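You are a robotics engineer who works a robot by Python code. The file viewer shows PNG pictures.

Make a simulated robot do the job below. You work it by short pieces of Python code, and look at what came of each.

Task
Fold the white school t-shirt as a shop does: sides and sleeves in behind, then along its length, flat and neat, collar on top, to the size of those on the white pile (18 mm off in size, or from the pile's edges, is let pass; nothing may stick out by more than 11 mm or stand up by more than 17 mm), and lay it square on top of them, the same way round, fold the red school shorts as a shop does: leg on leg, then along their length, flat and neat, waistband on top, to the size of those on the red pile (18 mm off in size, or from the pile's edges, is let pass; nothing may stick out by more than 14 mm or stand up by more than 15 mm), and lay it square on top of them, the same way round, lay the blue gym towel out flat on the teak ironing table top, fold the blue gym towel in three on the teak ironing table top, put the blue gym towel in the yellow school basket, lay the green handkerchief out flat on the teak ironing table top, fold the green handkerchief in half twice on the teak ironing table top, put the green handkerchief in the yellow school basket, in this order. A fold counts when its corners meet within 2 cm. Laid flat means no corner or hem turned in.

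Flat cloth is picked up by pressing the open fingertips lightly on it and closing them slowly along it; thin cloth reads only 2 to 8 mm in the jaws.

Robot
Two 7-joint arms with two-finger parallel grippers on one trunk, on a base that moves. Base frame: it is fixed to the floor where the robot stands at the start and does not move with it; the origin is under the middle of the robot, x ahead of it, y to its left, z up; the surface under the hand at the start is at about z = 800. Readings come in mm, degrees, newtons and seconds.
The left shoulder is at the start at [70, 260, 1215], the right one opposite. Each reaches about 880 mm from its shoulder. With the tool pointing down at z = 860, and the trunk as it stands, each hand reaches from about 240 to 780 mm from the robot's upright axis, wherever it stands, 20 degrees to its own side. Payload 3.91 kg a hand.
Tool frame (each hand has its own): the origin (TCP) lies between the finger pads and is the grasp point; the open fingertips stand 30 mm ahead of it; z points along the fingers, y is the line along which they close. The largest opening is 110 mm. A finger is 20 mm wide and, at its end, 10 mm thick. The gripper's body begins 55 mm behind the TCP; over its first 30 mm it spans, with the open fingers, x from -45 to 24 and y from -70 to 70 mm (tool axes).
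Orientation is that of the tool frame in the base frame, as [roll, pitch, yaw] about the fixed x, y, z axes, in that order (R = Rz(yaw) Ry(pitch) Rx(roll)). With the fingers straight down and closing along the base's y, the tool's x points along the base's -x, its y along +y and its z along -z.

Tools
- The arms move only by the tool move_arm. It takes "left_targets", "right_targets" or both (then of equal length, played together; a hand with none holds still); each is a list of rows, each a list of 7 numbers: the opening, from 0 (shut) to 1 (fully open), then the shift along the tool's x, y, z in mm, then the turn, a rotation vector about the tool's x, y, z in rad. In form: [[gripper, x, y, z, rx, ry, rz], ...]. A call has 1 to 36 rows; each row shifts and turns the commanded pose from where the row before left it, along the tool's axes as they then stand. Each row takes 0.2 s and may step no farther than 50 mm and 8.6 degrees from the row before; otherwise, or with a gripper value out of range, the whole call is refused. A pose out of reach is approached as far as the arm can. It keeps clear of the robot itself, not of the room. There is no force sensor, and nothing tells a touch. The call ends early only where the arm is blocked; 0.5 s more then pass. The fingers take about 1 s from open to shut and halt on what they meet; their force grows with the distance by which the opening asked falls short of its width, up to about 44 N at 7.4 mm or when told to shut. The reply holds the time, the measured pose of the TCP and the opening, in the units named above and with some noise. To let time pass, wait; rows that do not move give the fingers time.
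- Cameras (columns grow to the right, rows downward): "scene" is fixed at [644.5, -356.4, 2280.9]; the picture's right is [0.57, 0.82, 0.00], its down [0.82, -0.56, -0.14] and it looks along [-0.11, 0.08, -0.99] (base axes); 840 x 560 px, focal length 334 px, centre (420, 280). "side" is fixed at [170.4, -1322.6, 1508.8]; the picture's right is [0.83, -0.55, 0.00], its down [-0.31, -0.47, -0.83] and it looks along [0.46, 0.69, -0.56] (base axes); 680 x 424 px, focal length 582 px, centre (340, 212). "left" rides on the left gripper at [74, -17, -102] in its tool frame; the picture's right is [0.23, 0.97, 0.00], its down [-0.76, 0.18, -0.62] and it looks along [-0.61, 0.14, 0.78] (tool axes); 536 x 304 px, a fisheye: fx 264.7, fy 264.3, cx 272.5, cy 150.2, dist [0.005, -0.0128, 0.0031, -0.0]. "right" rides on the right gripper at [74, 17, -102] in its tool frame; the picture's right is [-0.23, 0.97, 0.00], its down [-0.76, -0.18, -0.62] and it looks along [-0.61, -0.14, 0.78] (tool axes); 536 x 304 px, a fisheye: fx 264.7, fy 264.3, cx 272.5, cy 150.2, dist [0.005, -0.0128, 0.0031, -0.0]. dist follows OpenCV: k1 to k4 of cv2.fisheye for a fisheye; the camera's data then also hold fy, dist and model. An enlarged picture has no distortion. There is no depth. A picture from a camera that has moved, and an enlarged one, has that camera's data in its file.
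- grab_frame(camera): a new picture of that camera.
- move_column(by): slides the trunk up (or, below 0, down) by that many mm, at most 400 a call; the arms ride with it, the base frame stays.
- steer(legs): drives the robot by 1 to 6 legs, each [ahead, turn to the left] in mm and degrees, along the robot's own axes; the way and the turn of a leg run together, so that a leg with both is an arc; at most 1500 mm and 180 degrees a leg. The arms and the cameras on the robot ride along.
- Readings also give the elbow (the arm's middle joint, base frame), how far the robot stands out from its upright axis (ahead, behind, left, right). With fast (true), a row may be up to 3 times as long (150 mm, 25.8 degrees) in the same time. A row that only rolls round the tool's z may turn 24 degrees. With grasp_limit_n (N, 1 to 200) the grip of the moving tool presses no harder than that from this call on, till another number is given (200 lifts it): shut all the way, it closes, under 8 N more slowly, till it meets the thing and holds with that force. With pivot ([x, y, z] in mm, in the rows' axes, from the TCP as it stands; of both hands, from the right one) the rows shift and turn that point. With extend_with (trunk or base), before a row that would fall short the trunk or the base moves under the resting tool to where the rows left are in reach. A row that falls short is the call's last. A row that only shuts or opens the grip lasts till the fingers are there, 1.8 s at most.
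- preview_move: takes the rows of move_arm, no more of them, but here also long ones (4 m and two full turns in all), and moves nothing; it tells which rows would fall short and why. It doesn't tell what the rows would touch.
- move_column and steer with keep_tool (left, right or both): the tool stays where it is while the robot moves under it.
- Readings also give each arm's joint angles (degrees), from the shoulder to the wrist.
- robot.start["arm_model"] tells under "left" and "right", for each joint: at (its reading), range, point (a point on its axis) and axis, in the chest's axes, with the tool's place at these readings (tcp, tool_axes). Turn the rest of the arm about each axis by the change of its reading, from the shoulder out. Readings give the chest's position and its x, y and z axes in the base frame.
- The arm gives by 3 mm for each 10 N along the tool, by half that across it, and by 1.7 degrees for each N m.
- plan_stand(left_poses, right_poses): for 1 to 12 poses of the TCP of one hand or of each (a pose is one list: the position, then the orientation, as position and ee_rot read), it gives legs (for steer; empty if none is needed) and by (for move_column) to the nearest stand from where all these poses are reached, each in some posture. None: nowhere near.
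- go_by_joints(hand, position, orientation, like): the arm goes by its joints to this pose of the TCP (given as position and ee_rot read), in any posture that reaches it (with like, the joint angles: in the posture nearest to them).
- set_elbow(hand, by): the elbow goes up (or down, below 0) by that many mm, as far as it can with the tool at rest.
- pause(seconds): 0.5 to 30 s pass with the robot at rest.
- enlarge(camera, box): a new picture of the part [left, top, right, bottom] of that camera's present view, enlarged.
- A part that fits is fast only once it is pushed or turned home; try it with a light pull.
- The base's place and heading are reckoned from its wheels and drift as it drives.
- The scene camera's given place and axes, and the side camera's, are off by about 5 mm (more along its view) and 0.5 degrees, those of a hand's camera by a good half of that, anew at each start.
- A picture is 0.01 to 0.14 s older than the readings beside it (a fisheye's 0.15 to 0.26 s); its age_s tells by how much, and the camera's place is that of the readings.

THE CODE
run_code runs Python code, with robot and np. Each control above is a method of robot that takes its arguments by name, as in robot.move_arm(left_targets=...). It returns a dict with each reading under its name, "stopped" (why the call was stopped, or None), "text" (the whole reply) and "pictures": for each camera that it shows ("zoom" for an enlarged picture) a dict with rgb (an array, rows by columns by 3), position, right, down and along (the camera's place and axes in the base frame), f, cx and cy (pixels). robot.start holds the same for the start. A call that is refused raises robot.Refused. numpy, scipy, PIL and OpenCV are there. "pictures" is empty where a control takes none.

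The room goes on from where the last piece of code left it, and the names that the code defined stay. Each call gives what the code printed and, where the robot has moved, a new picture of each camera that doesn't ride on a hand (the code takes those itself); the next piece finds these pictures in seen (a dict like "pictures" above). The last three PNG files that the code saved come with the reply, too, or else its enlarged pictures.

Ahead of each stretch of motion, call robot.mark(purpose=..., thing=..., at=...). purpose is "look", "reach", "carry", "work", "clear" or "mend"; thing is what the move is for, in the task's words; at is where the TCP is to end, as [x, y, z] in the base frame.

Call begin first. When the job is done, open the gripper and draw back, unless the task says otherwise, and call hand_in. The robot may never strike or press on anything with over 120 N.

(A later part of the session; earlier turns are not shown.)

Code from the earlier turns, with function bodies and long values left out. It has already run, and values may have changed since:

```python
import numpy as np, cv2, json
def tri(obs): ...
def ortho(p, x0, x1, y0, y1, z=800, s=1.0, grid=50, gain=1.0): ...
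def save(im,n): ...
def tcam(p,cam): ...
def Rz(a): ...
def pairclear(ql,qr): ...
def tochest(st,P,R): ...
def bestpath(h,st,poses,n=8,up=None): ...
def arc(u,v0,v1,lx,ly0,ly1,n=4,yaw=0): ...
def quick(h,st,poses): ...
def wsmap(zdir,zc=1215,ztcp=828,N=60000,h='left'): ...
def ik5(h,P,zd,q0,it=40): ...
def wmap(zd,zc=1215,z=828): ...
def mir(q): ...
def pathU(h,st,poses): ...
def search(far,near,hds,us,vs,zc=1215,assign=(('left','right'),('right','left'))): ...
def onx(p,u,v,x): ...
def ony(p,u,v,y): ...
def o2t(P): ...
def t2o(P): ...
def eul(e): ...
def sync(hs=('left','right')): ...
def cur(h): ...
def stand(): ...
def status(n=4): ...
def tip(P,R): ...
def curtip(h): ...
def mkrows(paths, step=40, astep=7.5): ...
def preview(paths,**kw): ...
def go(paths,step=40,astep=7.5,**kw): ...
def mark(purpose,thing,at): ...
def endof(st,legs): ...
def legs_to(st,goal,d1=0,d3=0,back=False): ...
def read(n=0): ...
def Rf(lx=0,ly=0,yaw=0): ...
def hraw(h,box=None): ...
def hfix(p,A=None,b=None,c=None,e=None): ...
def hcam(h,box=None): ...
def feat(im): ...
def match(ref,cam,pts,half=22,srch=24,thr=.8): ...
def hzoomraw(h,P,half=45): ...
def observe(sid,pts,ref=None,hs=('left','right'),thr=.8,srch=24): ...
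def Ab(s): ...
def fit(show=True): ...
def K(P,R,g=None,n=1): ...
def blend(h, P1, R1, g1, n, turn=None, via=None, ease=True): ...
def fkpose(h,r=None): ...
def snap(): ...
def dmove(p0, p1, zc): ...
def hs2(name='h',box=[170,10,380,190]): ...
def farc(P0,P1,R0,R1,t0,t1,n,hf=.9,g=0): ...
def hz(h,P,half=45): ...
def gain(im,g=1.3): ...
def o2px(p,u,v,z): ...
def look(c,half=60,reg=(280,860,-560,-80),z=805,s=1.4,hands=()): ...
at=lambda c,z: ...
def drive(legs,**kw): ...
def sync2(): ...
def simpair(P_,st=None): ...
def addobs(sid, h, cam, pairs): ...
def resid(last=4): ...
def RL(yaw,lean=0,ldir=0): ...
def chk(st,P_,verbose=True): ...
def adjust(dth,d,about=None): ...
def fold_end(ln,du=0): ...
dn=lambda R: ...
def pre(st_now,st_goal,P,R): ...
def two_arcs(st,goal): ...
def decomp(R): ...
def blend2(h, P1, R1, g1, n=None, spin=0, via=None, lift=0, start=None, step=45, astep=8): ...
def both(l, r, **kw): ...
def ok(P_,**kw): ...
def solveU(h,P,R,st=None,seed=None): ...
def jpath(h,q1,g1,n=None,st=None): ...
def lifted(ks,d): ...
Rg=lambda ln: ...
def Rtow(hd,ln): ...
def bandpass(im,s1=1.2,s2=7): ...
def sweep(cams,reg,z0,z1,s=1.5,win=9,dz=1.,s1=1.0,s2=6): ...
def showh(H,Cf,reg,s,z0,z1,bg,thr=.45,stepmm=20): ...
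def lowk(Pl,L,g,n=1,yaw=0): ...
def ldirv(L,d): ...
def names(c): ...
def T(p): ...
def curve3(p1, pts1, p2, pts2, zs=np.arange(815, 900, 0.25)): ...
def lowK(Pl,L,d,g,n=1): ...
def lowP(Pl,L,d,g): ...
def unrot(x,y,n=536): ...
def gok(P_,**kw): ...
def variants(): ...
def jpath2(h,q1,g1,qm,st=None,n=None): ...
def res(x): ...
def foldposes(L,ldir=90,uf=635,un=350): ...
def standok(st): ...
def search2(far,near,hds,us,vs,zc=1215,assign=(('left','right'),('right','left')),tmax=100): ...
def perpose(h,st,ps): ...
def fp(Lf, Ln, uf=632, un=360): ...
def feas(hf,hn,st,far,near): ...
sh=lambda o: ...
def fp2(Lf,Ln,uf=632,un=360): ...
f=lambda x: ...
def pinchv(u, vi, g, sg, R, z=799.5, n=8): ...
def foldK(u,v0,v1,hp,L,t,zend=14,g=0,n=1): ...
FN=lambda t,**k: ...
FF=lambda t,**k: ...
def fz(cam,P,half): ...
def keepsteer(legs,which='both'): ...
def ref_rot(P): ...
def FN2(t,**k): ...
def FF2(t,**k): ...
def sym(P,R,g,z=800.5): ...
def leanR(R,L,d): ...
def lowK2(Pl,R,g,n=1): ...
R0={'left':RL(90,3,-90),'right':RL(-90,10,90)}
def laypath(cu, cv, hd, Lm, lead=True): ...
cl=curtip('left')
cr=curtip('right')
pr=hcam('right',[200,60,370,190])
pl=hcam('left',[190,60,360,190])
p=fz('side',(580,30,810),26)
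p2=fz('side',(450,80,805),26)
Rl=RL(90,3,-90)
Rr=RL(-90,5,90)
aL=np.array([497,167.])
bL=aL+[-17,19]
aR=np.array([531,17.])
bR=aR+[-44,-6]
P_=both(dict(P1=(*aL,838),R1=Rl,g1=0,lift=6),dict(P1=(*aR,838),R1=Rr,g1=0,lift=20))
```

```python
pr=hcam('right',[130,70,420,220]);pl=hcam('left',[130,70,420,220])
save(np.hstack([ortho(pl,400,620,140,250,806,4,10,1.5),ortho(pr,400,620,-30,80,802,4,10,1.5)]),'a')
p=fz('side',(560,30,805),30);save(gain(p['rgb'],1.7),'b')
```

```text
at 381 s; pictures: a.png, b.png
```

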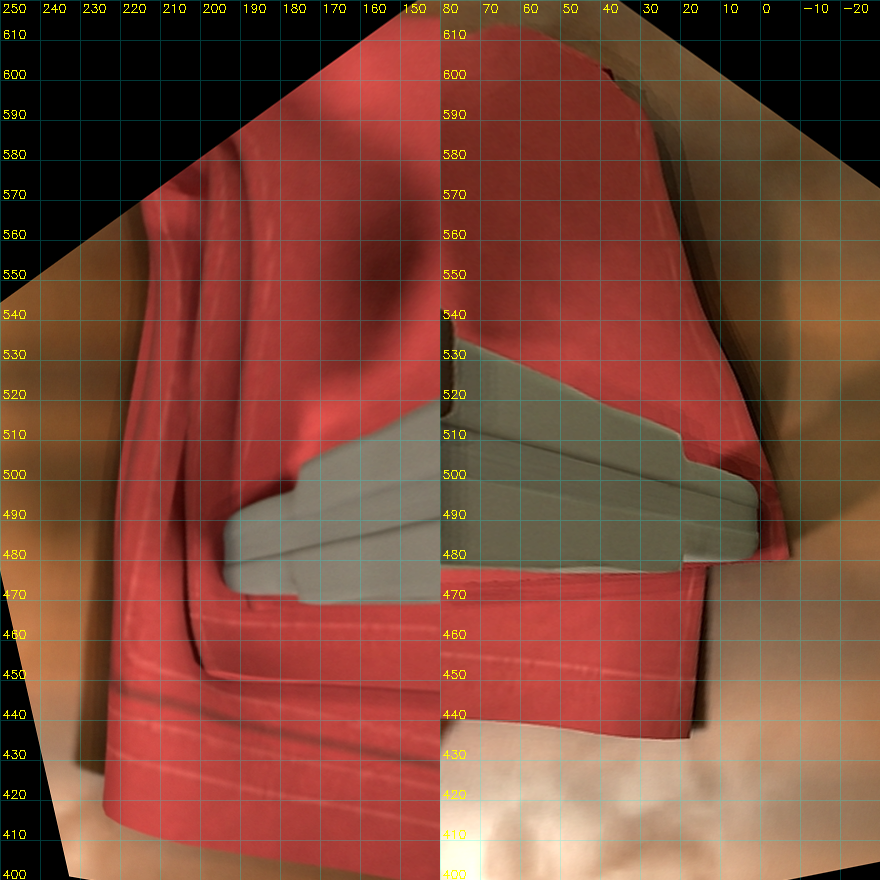

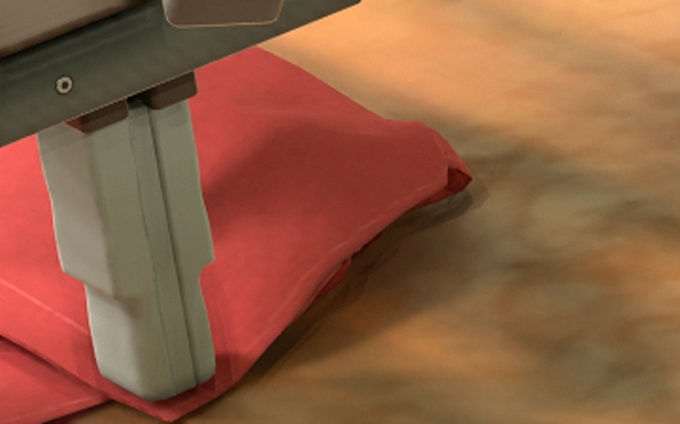

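```python
Rl=RL(78,12,-102);Rr=RL(-102,12,78)
nw=np.array([np.cos(np.radians(-12)),np.sin(np.radians(-12))])
eL=np.array([415.3,211.3]);eR=np.array([395.5,117.7])
mark('reach','red school shorts',(*(eR+7*nw),832))
cl=curtip('left');cr=curtip('right')
up={'left':[K(cl+[0,0,18],cur('left')[1],0)],'right':[K(cr+[0,0,20],cur('right')[1],0)]}
P_=both(dict(P1=(*(eL+7*nw),845),R1=Rl,g1=36,lift=6,start=(cl+[0,0,18],cur('left')[1],0)),dict(P1=(*(eR+7*nw),845),R1=Rr,g1=36,lift=18,start=(cr+[0,0,20],cur('right')[1],0)))
P_={h:up[h]+P_[h] for h in P_}
o,t=ok(P_);print(o,t[:300])
# the rest of the plan, for reach
tail={'left':[K((*(eL+7*nw),803),Rl,36),K((450,205,900),Rl,0),K((470,200,1000),Rl,0),K((400,190,1140),RL(90,12,-90),0),K((330,190,1120),RL(90,12,-90),0),K((450,190,1080),RL(90,12,-90),0),K((560,190,980),RL(90,12,-90),0),K((630,190,815),RL(90,12,-90),0)],
 'right':[K((*(eR+7*nw),803),Rr,36),K((430,111,900),Rr,0),K((450,106,1000),Rr,0),K((400,94,1140),RL(-90,12,90),0),K((330,94,1120),RL(-90,12,90),0),K((450,94,1080),RL(-90,12,90),0),K((560,94,980),RL(-90,12,90),0),K((630,94,815),RL(-90,12,90),0)]}
rows,_=mkrows({h:P_[h][-1:]+tail[h] for h in P_},step=500,astep=60)
print(robot.preview_move(**{h+'_targets':v for h,v in rows.items()})['text'][:600])
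```

```text
True every row is in reach
every row is in reach
at 381 s; pictures: scene, side
```

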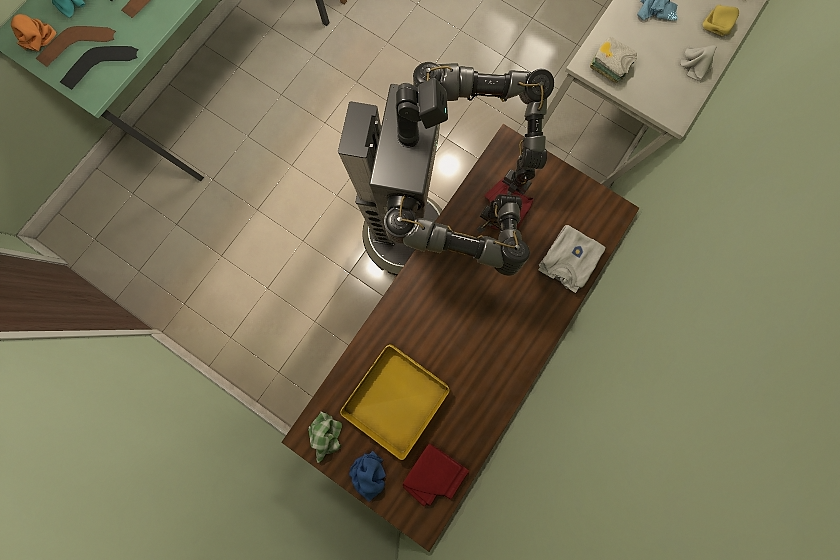

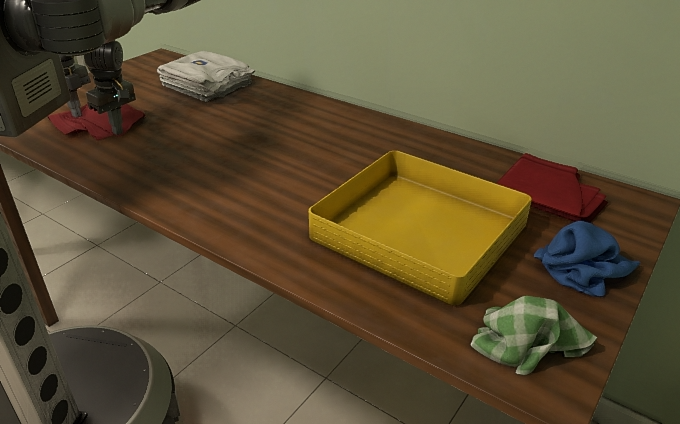

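```python
gok(P_);status()
pr=hcam('right',[150,50,400,200]);pl=hcam('left',[150,50,400,200])
save(np.hstack([gain(pl['rgb'],1.5),gain(pr['rgb'],1.5)]),'a')
save(np.hstack([ortho(pl,360,500,150,260,808,4,10,1.5),ortho(pr,360,500,50,160,806,4,10,1.5)]),'c')
p=fz('side',(440,130,805),36);save(gain(p['rgb'],1.7),'b')
```

```text
left tcp [422.7 216.5 874.6] err [-0.8  0.5  0.3] rerr 0.1 gap 36.2 q [  95   26 -117  110  -57    5   45] elb [ 291.  428. 1238.]
right tcp [402.5 110.1 876.1] err [ 1.5 -0.1  1.8] rerr 0.3 gap 36.0 q [  91   -7 -108  108  -66  -16  149] elb [ 554.  -96. 1211.]
t 382.6 stand [  77.1 -110.9   24.5 1218.2]
at 383 s; pictures: scene, side, a.png, c.png, b.png
```

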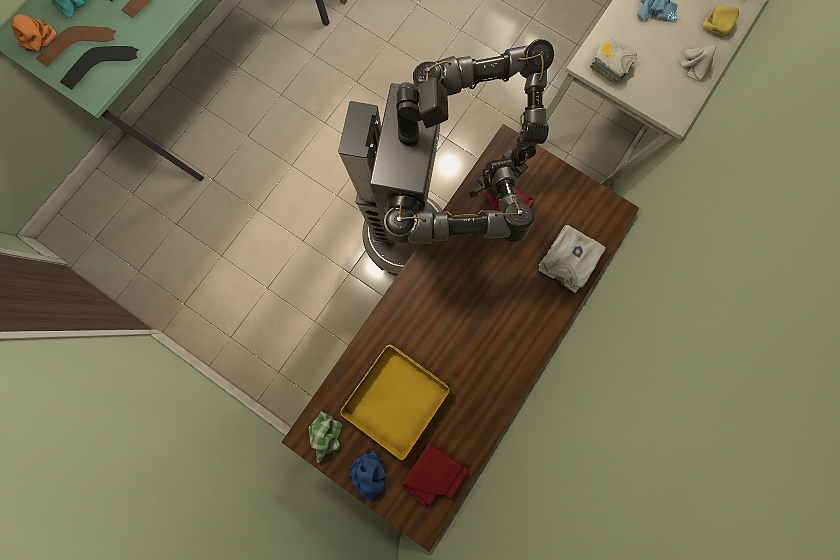

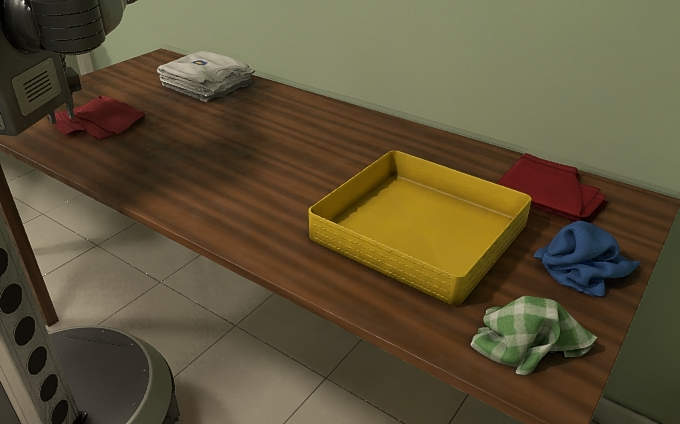

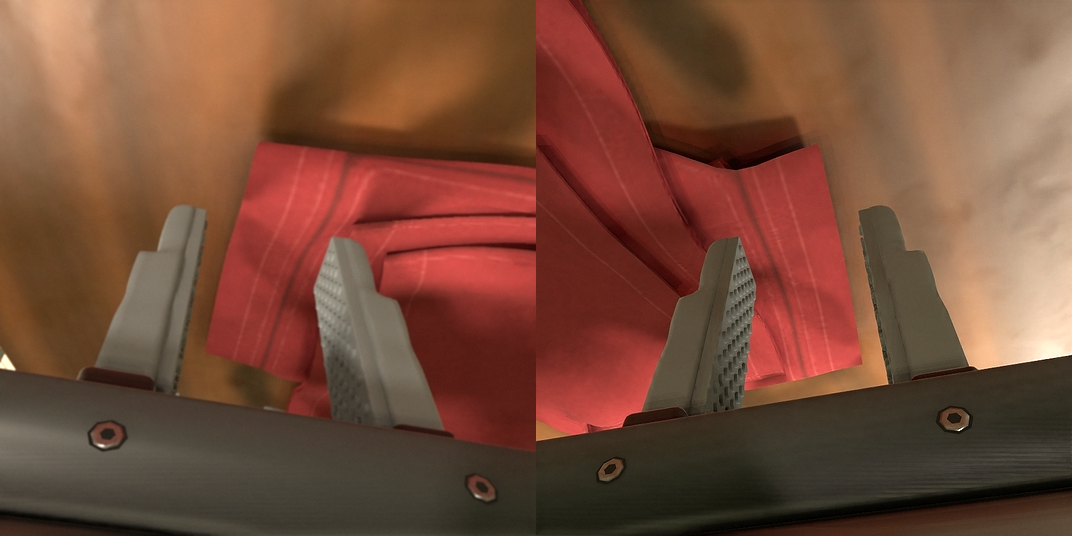

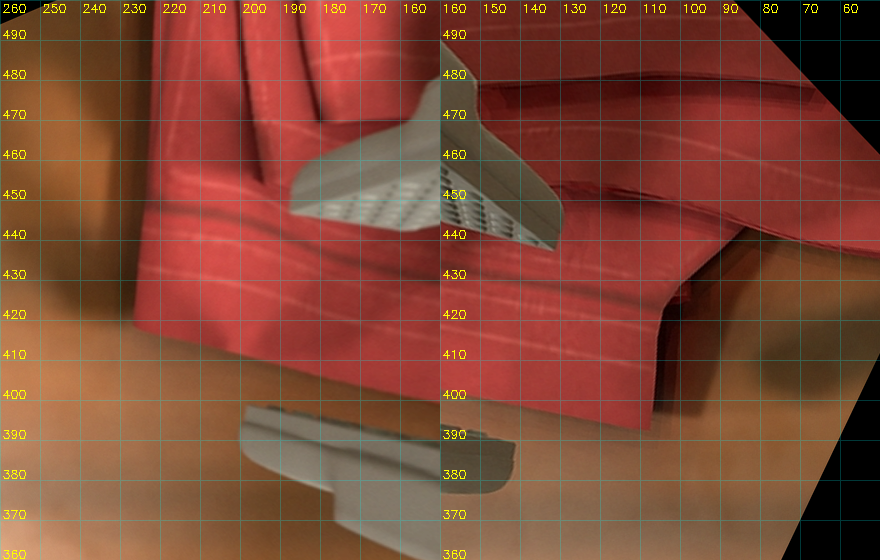

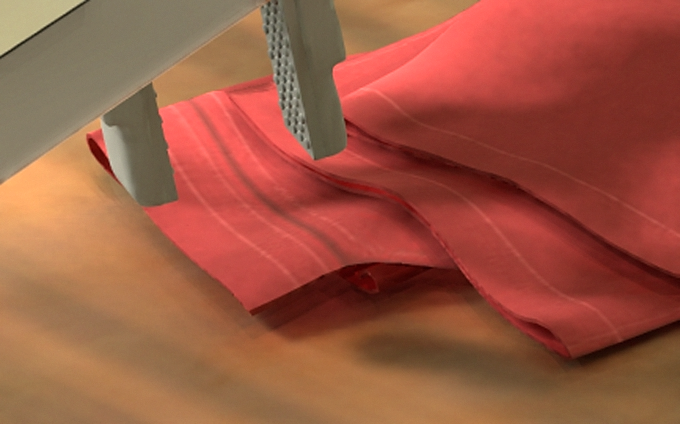

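```python
CL,e=tri([(pl,260,142),(pr,325,364)]);print(CL.round(1),e)
CR,e=tri([(pl,207,353),(pr,282,146)]);print(CR.round(1),e)
```

```text
[419.3 229.8 814. ] [0.5653904936761487, 0.5653904936762022]
[392.2 107.5 807.5] [0.17822917364222438, 0.1782291736423289]
at 383 s; pictures: none, as the robot has not moved
```

```python
te=(CL-CR)[:2];te/=np.linalg.norm(te);nw=np.array([te[1],-te[0]]);hw=np.degrees(np.arctan2(nw[1],nw[0]));print(hw)
eL=CL[:2]-14*te;eR=CR[:2]+13*te
def edgeK(e,R,din,g,L,z,n=1):
    # the inner finger's face stays din inside the edge
    Rk=leanR(R,L,hw);return lowK2((*(e+nw*(din-g*np.cos(np.radians(L)))),z+10*np.sin(np.radians(L))),Rk,g,n)
P_={}
for h,e_,R_,din in(('left',eL,Rl,22),('right',eR,Rr,20)):
    P_[h]=[edgeK(e_,R_,din,36,3,822),edgeK(e_,R_,din,36,3,808),edgeK(e_,R_,din,36,3,801.5),edgeK(e_,R_,din,18,5,801.5,4),edgeK(e_,R_,din,5,8,801.5,4),edgeK(e_,R_,din-2,0,8,803,2)]
gok(P_);status()
pr=hcam('right',[150,50,400,200]);pl=hcam('left',[150,50,400,200])
save(np.hstack([gain(pl['rgb'],1.5),gain(pr['rgb'],1.5)]),'a')
p=fz('side',(440,130,805),36);save(gain(p['rgb'],1.7),'b')
```

```text
-12.501459179358244
left tcp [432.5 219.4 836.2] err [-0.6  0.6  2.8] rerr 0.7 gap 1.7 q [  89   30 -117  109  -50   -5   38] elb [ 277.  446. 1200.]
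right tcp [407.7 110.1 835.6] err [ 0.4 -1.1  2.1] rerr 0.2 gap 1.9 q [  87  -13 -114  103  -69  -22  151] elb [ 530.  -69. 1187.]
t 386.3 stand [  74.7 -111.4   24.5 1217.1]
at 386 s; pictures: scene, side, a.png, b.png
```

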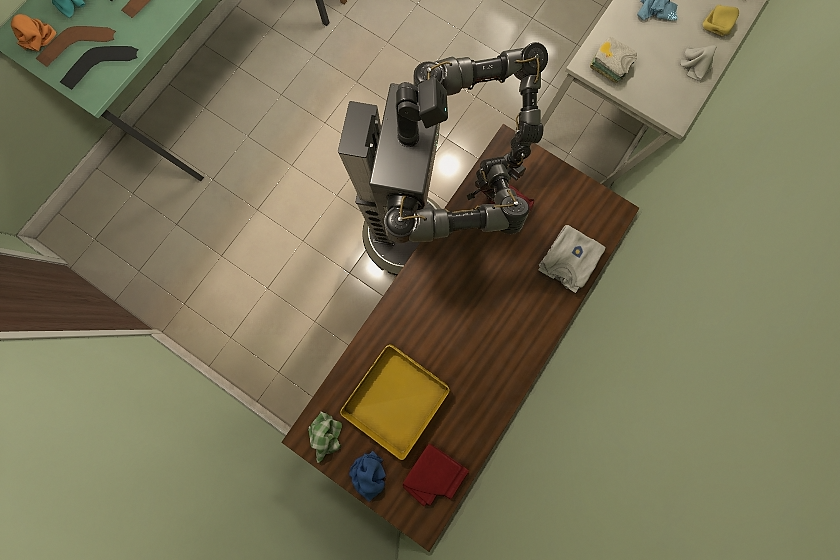

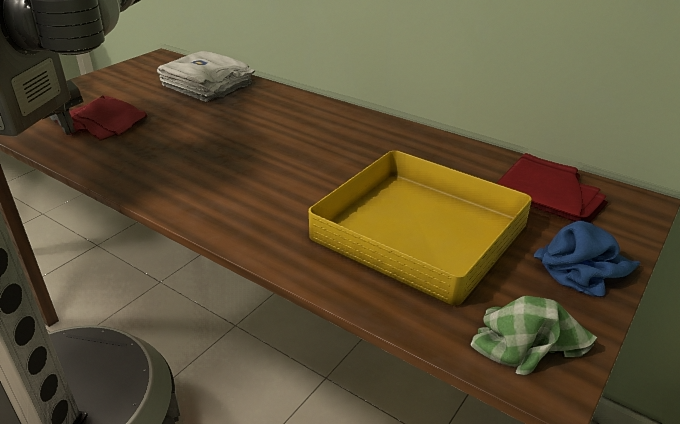

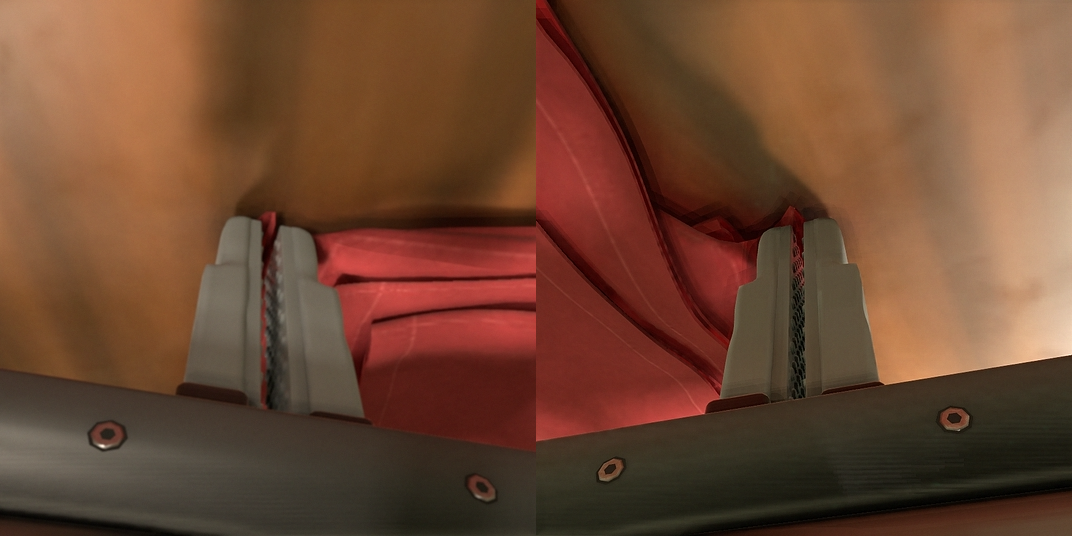

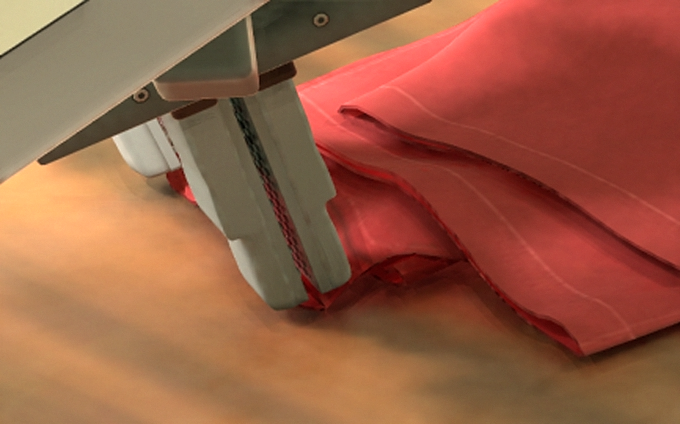

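```python
cl=curtip('left');cr=curtip('right');W=np.linalg.norm((cl-cr)[:2]);print(cl,cr,W)
def pairK(c,hd,z,L,side=12,W_=None,g=0,n=1):
    # both hands either side of c, jaws along heading hd, fingertips swung by L toward hd
    M=Rz(hd);W_=W if W_ is None else W_
    return {'left':K(np.array([*c,z])+M@np.array([0,W_/2,0]),M@leanR(RL(90,side,-90),L,0),g,n),'right':K(np.array([*c,z])+M@np.array([0,-W_/2,0]),M@leanR(RL(-90,side,90),L,0),g,n)}
def cat(lst): return {h:[d[h] for d in lst] for h in lst[0]}
c=(cl+cr)[:2]/2
mark('mend','red school shorts',(390,140,1180))
P_=cat([pairK(c+[2,0],-12,822,8),pairK(c+[12,-2],-11,855,8),pairK(c+[28,-6],-10,895,7),pairK(c+[45,-10],-8,940,5),pairK(c+[55,-14],-6,985,3),pairK(c+[50,-17],-4,1030,1),pairK(c+[35,-20],-2,1072,0),pairK(c+[12,-22],0,1110,0),pairK((410,142),0,1138,0),pairK((385,142),0,1150,0)])
gok(P_);status()
s=hs2('a',[110,0,430,230])
p=fz('side',(390,140,900),60);save(gain(p['rgb'],1.6),'b')
```

```text
[435.76 211.81 804.39] [412.55 116.34 804.39] 98.25575432906861
left tcp [ 384.3  194.5 1180.8] err [-0.7 -2.9  1.5] rerr 0.2 gap 1.4 q [ 131   32 -100  120  -68   40   72] elb [ 198.  417. 1435.]
right tcp [ 384.8   86.7 1182.2] err [-0.2  0.   2.9] rerr 0.2 gap 1.9 q [129   2 -87 114 -67  27 147] elb [ 506. -182. 1456.]
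t 390.8 stand [  75.9 -111.3   24.5 1215.7]
at 391 s; pictures: scene, side, a.png, b.png
```

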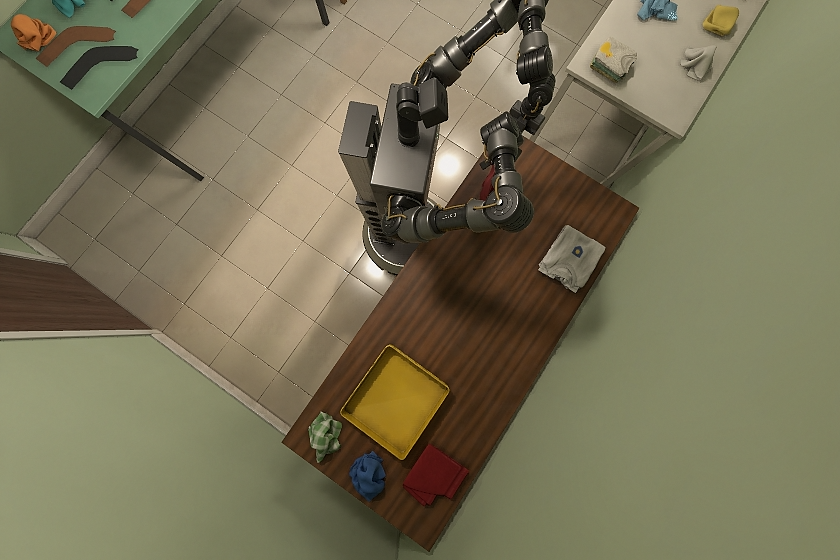

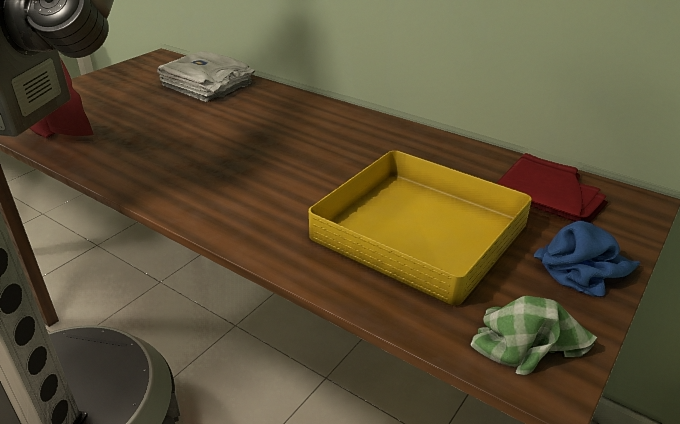

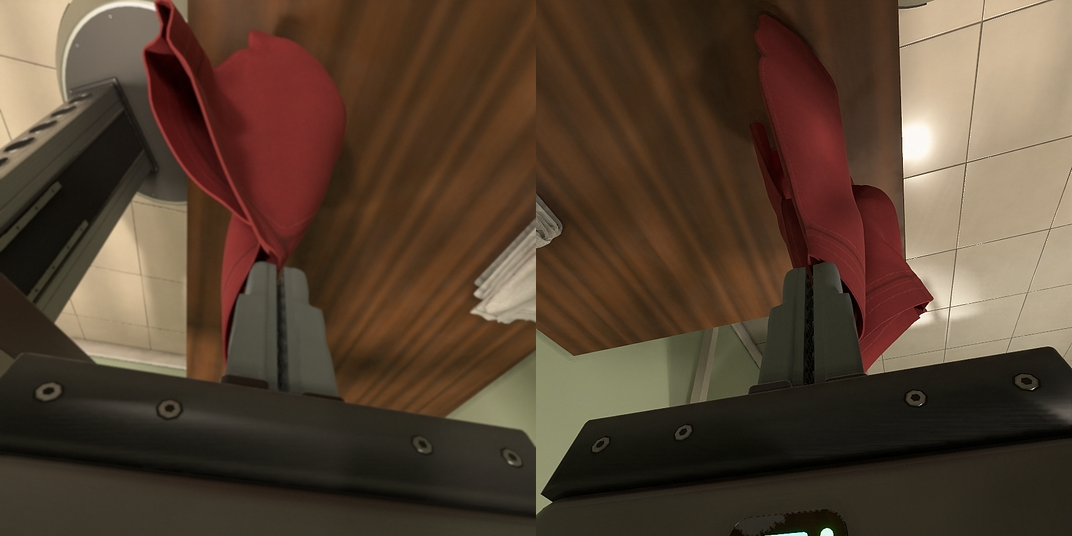

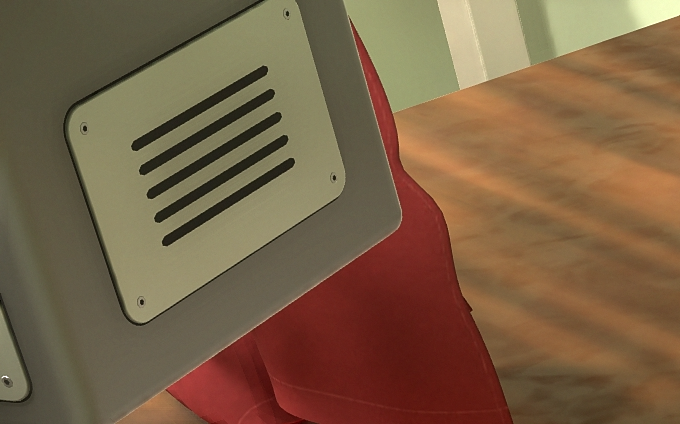

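```python
import linecache
names=sorted([k for k in linecache.cache if k.startswith('code')],key=lambda s:int(s[4:]))
import time
def SP(O,D,a,b,z): return np.array([O[0],O[1],0.])+Rz(D)@np.array([a,b,0.])+[0,0,z]
def legfold(O,D,L=60,ts=(0,.25,.5,.75,1),yl=0,yr=0):
    out={}
    for h,a,b,hp,y in(('left',-305,180,146,yl),('right',-25,113,80,yr)):
        ks=[]
        for t in ts:
            w=1-abs(2*t-1)**1.2;z=801+(hp*w if t<=.5 else 16+(hp-16)*w)
            ks.append(K(SP(O,D,a,b*(1-2*t),z),RL(D+y,L*min(1,t*1.1),D+90),0))
        out[h]=ks
    return out
def layflat(O,D,Lb=0):
    ks=[]
    for a,z,L in((-330,1125,0),(-200,1085,0),(-90,980,-Lb/2),(-20,812,-Lb)):
        ks.append(pairK(SP(O,D,a,-62,0)[:2],D,z,L))
    return cat(ks)
def fe(st,P_):
    o=chk(st,P_,False)
    if not all(o.values()): return [len(v) for v in o.values()]
    return round(max(min(pairclear(a,b) for a,b in zip(Qa,Qb)) for Qa in o['left'] for Qb in o['right']))
t0=time.time()
for D in(-45,-60,-75):
    for cx in(520,580):
        for cy in(-40,40):
            O=np.array([cx,cy])+Rz(D)[:2,:2]@[165,0]
            print(D,cx,cy,[fe((0,0,0,z),legfold(O,D)) for z in(1130,1215)],fe((0,0,0,1215),layflat(O,D)))
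print(time.time()-t0)
```

```text
-45 520 -40 [[0, 0], [0, 0]] [0, 3]
-45 520 40 [[0, 0], [0, 0]] [0, 3]
-45 580 -40 [[0, 0], [0, 0]] [0, 3]
-45 580 40 [[0, 0], [0, 0]] [0, 3]
-60 520 -40 [[0, 3], [0, 0]] [0, 3]
-60 520 40 [[0, 0], [0, 0]] [0, 3]
-60 580 -40 [[0, 0], [0, 0]] [0, 3]
-60 580 40 [[0, 0], [0, 0]] [0, 3]
-75 520 -40 [[0, 0], [0, 3]] [0, 3]
-75 520 40 [[0, 3], [0, 2]] [0, 3]
-75 580 -40 [[0, 0], [0, 0]] [0, 3]
-75 580 40 [[0, 0], [0, 0]] [0, 3]
7.146560907363892
at 391 s; pictures: none, as the robot has not moved
```

```python
def perpose(st,P_): return {h:''.join(str(len(pathU(h,st,[k[:2]]))) for k in ks) for h,ks in P_.items()}
for D in(-45,-70,-90):
    for cx in(480,560,640):
        for cy in(-40,80):
            O=np.array([cx,cy])+Rz(D)[:2,:2]@[165,0]
            print(D,cx,cy,perpose((0,0,0,1170),legfold(O,D)),perpose((0,0,0,1215),layflat(O,D)))
print(robot.start['arm_model']['left']['range'])
```

```text
-45 480 -40 {'left': '33300', 'right': '33333'} {'left': '3330', 'right': '3333'}
-45 480 80 {'left': '33300', 'right': '03333'} {'left': '3333', 'right': '3333'}
-45 560 -40 {'left': '33300', 'right': '03333'} {'left': '3300', 'right': '3333'}
-45 560 80 {'left': '33300', 'right': '03333'} {'left': '3330', 'right': '3333'}
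-45 640 -40 {'left': '33300', 'right': '00333'} {'left': '3300', 'right': '3333'}
-45 640 80 {'left': '33300', 'right': '00333'} {'left': '3300', 'right': '3333'}
-70 480 -40 {'left': '33300', 'right': '33332'} {'left': '3330', 'right': '3333'}
-70 480 80 {'left': '33000', 'right': '33333'} {'left': '3333', 'right': '0333'}
-70 560 -40 {'left': '33300', 'right': '03333'} {'left': '3300', 'right': '3333'}
-70 560 80 {'left': '33300', 'right': '03333'} {'left': '3330', 'right': '0333'}
-70 640 -40 {'left': '03300', 'right': '03333'} {'left': '3000', 'right': '3333'}
-70 640 80 {'left': '03330', 'right': '03333'} {'left': '3300', 'right': '0333'}
-90 480 -40 {'left': '33300', 'right': '33300'} {'left': '3330', 'right': '3333'}
-90 480 80 {'left': '33300', 'right': '33300'} {'left': '3333', 'right': '0333'}
-90 560 -40 {'left': '03300', 'right': '33301'} {'left': '3300', 'right': '3333'}
-90 560 80 {'left': '03300', 'right': '33320'} {'left': '3330', 'right': '0333'}
-90 640 -40 {'left': '03330', 'right': '03331'} {'left': '0000', 'right': '3333'}
-90 640 80 {'left': '03333', 'right': '03330'} {'left': '0000', 'right': '0333'}
[[-66.0, 170.0], [-23.0, 147.0], [-147.0, 147.0], [2.0, 144.0], [-84.0, 84.0], [-115.0, 115.0], [-172.0, 172.0]]
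at 391 s; pictures: none, as the robot has not moved
```

```python
t0=time.time()
def one(h,z,k): return len(pathU(h,(0,0,0,z),[k[:2]]))>0
for D in(-90,-70,-50,-30):
  for tz in(1000,1100,1215):
    res=[]
    for cy in(-40,40,120):
        s0='';s1=''
        for cx in range(360,741,40):
            O=np.array([cx,cy])+Rz(D)[:2,:2]@[165,0];F=legfold(O,D,55,ts=(0,1))
            s0+='#' if all(one(h,tz,F[h][0]) for h in F) else '.'
            s1+='#' if all(one(h,tz,F[h][1]) for h in F) else '.'
        res.append(f'cy{cy}: {s0} {s1}')
    print(D,tz,' | '.join(res))
print(time.time()-t0)
```

```text
-90 1000 cy-40: ####...... ........## | cy40: #####..... .........# | cy120: #####..... .........#
-90 1100 cy-40: ####...... .........# | cy40: #####..... .......... | cy120: #####..... ........##
-90 1215 cy-40: ####...... .........# | cy40: ####...... ........## | cy120: #####..... ........##
-70 1000 cy-40: #####..... .......... | cy40: #####..... .........# | cy120: ####...... .........#
-70 1100 cy-40: #####..... .......... | cy40: #####..... .......... | cy120: ####...... ..........
-70 1215 cy-40: #####..... .......... | cy40: ####...... .......... | cy120: ###....... ..........
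-50 1000 cy-40: ####...... .......... | cy40: ###....... .......... | cy120: #......... ..........
-50 1100 cy-40: ####...... .......... | cy40: ####...... .......... | cy120: ##........ ..........
-50 1215 cy-40: ####...... .......... | cy40: ###....... .......... | cy120: #......... ..........
-30 1000 cy-40: .###...... .......... | cy40: .#........ .......... | cy120: .......... ..........
-30 1100 cy-40: .###...... .......... | cy40: .#........ .......... | cy120: .......... ..........
-30 1215 cy-40: ###....... .......... | cy40: #......... .......... | cy120: .......... ..........
56.1258749961853
at 391 s; pictures: none, as the robot has not moved
```

```python
t0=time.time()
for D in(-80,-70,-60):
    for cx in(430,470):
        for cy in(-20,20,60):
            O=np.array([cx,cy])+Rz(D)[:2,:2]@[165,0];P_=layflat(O,D,8)
            print(D,cx,cy,perpose((0,0,0,1215),P_),fe((0,0,0,1215),P_),fe((0,0,0,1215),legfold(O,D,20,ts=(0,.25,.45))))
print(time.time()-t0)
```

```text
-80 430 -20 {'left': '3330', 'right': '3303'} [0, 0] 118
-80 430 20 {'left': '3330', 'right': '2303'} [0, 0] 118
-80 430 60 {'left': '3333', 'right': '0333'} [3, 0] 118
-80 470 -20 {'left': '3330', 'right': '3333'} [0, 3] 118
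-80 470 20 {'left': '3330', 'right': '3333'} [0, 3] 118
-80 470 60 {'left': '3330', 'right': '0333'} [0, 0] 118
-70 430 -20 {'left': '3330', 'right': '0303'} [0, 0] 118
-70 430 20 {'left': '3330', 'right': '0333'} [0, 0] 118
-70 430 60 {'left': '3333', 'right': '0333'} [3, 0] 118
-70 470 -20 {'left': '3330', 'right': '3333'} [0, 3] 118
-70 470 20 {'left': '3330', 'right': '3333'} [0, 3] 118
-70 470 60 {'left': '3330', 'right': '0333'} [0, 0] 118
-60 430 -20 {'left': '3330', 'right': '0333'} [0, 0] 118
-60 430 20 {'left': '3330', 'right': '0333'} [0, 0] 118
-60 430 60 {'left': '3333', 'right': '0333'} [3, 0] 118
-60 470 -20 {'left': '3330', 'right': '3333'} [0, 3] 118
-60 470 20 {'left': '3330', 'right': '3333'} [0, 3] 118
-60 470 60 {'left': '3330', 'right': '3333'} [0, 3] 118
14.473614692687988
at 391 s; pictures: none, as the robot has not moved
```

```python
t0=time.time()
for D in(-70,-60):
  for cy in(20,80):
    for tz in(1100,1215):
        row=[]
        for cx in(600,660,720):
            O=np.array([cx,cy])+Rz(D)[:2,:2]@[165,0];s_=''
            for h in('left','right'):
                Lm=0
                for L in(30,40,50,60):
                    if one(h,tz,legfold(O,D,L,ts=(1,))[h][0]): Lm=L
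                s_+=f'{h[0]}{Lm} '
            row.append(f'{cx}: {s_}')
        print(D,cy,tz,' | '.join(row))
for D,cx,cy in((-60,470,80),(-60,480,100),(-70,480,60),(-70,490,80),(-60,460,70)):
    for Lb in(0,-8):
        O=np.array([cx,cy])+Rz(D)[:2,:2]@[165,0];P_=layflat(O,D,Lb);print(D,cx,cy,Lb,perpose((0,0,0,1215),P_),fe((0,0,0,1215),P_))
print(time.time()-t0)
```

```text
-70 20 1100 600: l30 r60  | 660: l40 r60  | 720: l40 r60 
-70 20 1215 600: l30 r60  | 660: l40 r60  | 720: l40 r60 
-70 80 1100 600: l0 r60  | 660: l40 r60  | 720: l50 r60 
-70 80 1215 600: l30 r60  | 660: l40 r60  | 720: l40 r60 
-60 20 1100 600: l30 r60  | 660: l30 r60  | 720: l40 r60 
-60 20 1215 600: l0 r60  | 660: l30 r60  | 720: l40 r60 
-60 80 1100 600: l30 r60  | 660: l40 r60  | 720: l40 r60 
-60 80 1215 600: l30 r60  | 660: l30 r60  | 720: l40 r60 
-60 470 80 0 {'left': '3333', 'right': '3333'} 46
-60 470 80 -8 {'left': '3333', 'right': '3333'} 46
-60 480 100 0 {'left': '3333', 'right': '0333'} [3, 0]
-60 480 100 -8 {'left': '3333', 'right': '0333'} [3, 0]
-70 480 60 0 {'left': '3333', 'right': '2333'} 36
-70 480 60 -8 {'left': '3333', 'right': '2333'} 46
-70 490 80 0 {'left': '3333', 'right': '0333'} [3, 0]
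-70 490 80 -8 {'left': '3333', 'right': '0333'} [3, 0]
-60 460 70 0 {'left': '3333', 'right': '3333'} 46
-60 460 70 -8 {'left': '3333', 'right': '3333'} 46
10.736359596252441
at 391 s; pictures: none, as the robot has not moved
```

```python
mark('carry','red school shorts',(465,-202,1180))
drive([[0,-52.5]]);status()
p=fz('side',(465,-200,980),110);save(gain(p['rgb'],1.5),'b')
s=hs2('a',[110,0,430,230])
```

```text
left tcp [ 507.8 -159.1 1179.7] err [-0.   0.3 -0.8] rerr 0.0 gap 1.4 q [ 131   32 -100  120  -68   40   72] elb [ 563.  127. 1431.]
right tcp [ 424.6 -227.5 1181.7] err [-0.9  0.2 -0. ] rerr 0.0 gap 1.8 q [129   2 -87 114 -67  27 147] elb [ 290. -490. 1461.]
t 394.3 stand [  77.3 -110.3  -26.6 1215.7]
at 395 s; pictures: scene, side, b.png, a.png
```

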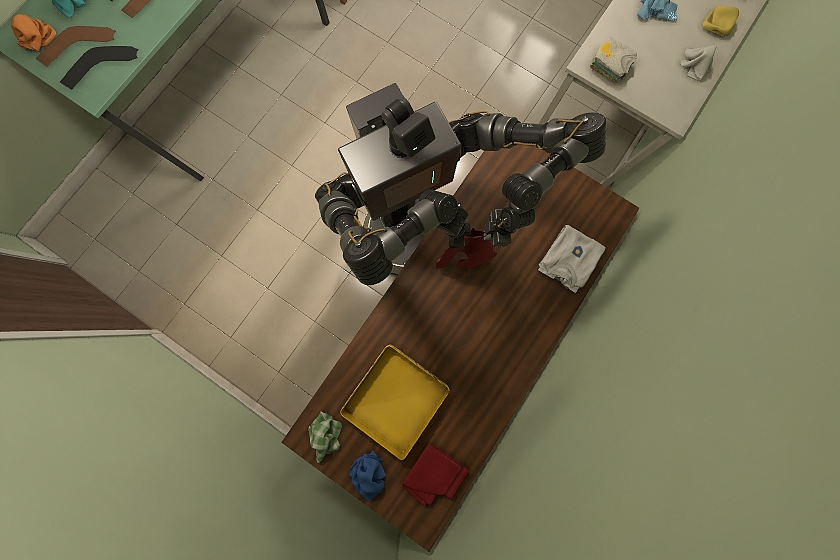

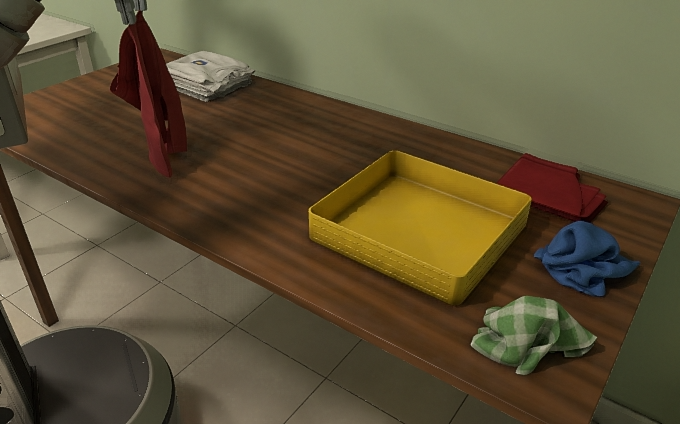

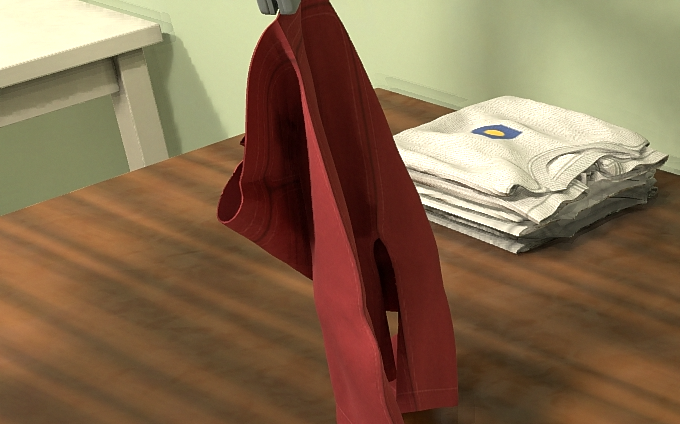

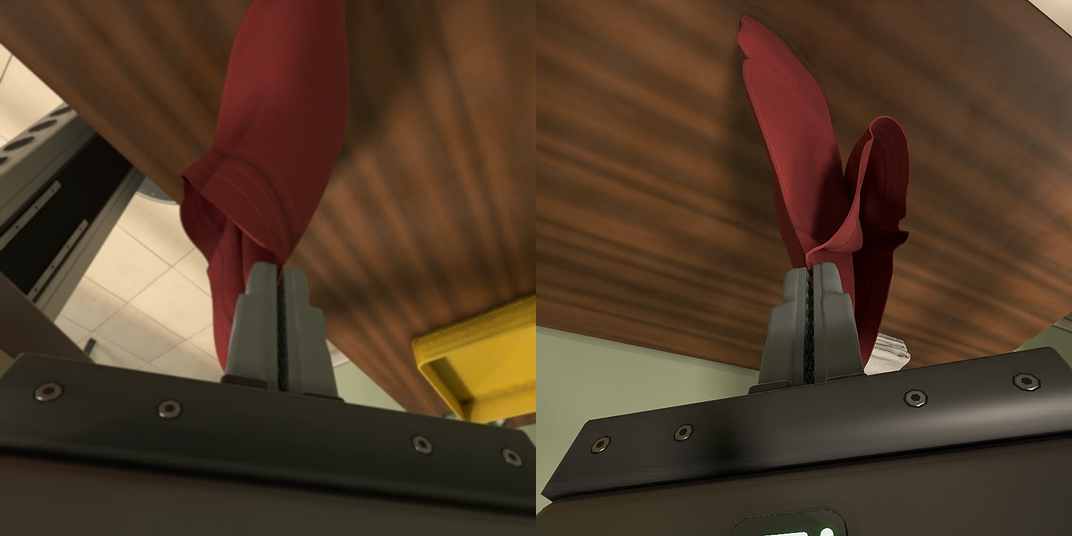

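```python
s={h:hcam(h) for h in ('left','right')}
save(np.hstack([gain(s['left']['rgb'],1.5),gain(s['right']['rgb'],1.5)]),'a')
p=fz('scene',(465,-200,1000),60);save(gain(p['rgb'],1.8),'c')
ps=tcam(robot.enlarge(camera='side',box=[60,0,250,190])['pictures']['zoom'],'side');save(gain(ps['rgb'],1.9),'b')
```

```text
at 396 s; pictures: a.png, c.png, b.png
```

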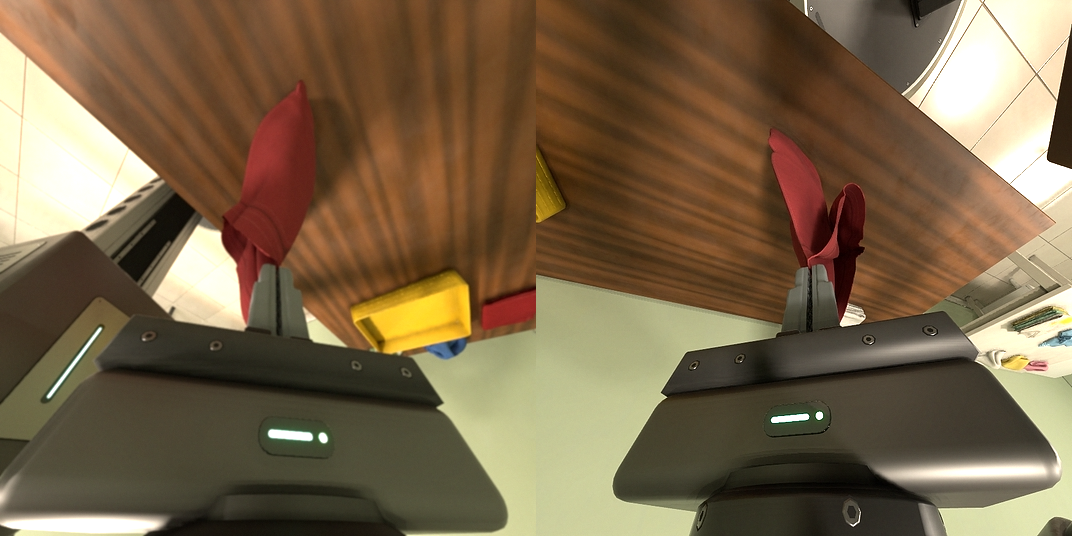

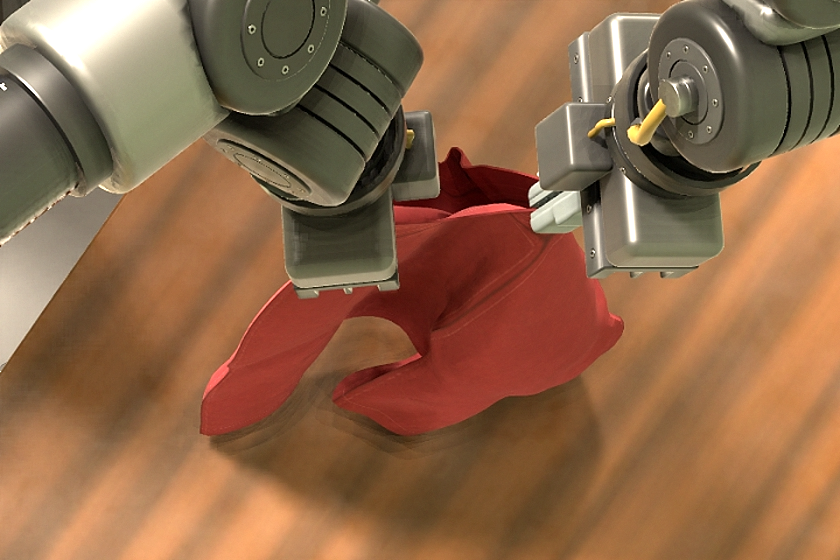

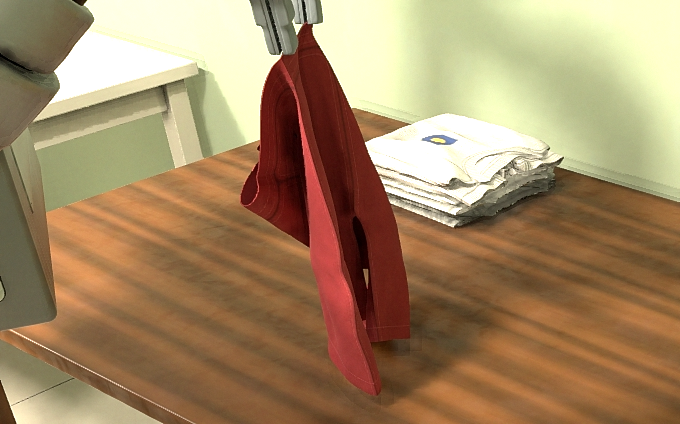

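```python
cl=curtip('left');cr=curtip('right');hp=np.degrees(np.arctan2(*(cl-cr)[1::-1]))-90;print(cl,cr,hp)
bdir=Rz(hp)@np.array([0,1.,0]);adir=Rz(hp)@np.array([1.,0,0])
Rl=cur('left')[1]
goal=cr+bdir*235-adir*10+[0,0,-95];Rg=Rz(hp)@RL(90,38,-90)
mark('mend','red school shorts',goal)
first=[K(cl+[0,0,-6],Rl,10),K(cl+[0,0,-6],Rl,26),K(cl+bdir*10+[0,0,2],Rl,40)]
P_={'left':first+blend2('left',goal,Rg,70,start=(cl+bdir*10+[0,0,2],Rl,40),via=cr+bdir*220+[0,0,10])}
gok(P_);status()
s={h:hcam(h) for h in ('left','right')}
save(np.hstack([gain(s['left']['rgb'],1.4),gain(s['right']['rgb'],1.4)]),'a')
p=fz('scene',(480,-180,1000),60);save(gain(p['rgb'],1.8),'c')
ps=tcam(robot.enlarge(camera='side',box=[40,0,270,190])['pictures']['zoom'],'side');save(gain(ps['rgb'],1.7),'b')
```

```text
[ 502.95 -163.39 1151.17] [ 430.38 -223.89 1152.39] -50.185495456689566
left tcp [ 619.4  -54.8 1080.7] err [ 0.7 -0.9 -0.3] rerr 0.5 gap 69.2 q [ 116   55 -112  104  -65   48   34] elb [ 583.  253. 1311.]
right tcp [ 424.2 -228.4 1182.3] err [-1.2 -0.7  0.6] rerr 0.1 gap 1.9 q [129   2 -87 114 -67  27 147] elb [ 290. -490. 1461.]
t 399.3 stand [  75.9 -112.   -26.6 1215.3]
at 401 s; pictures: scene, side, a.png, c.png, b.png
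```

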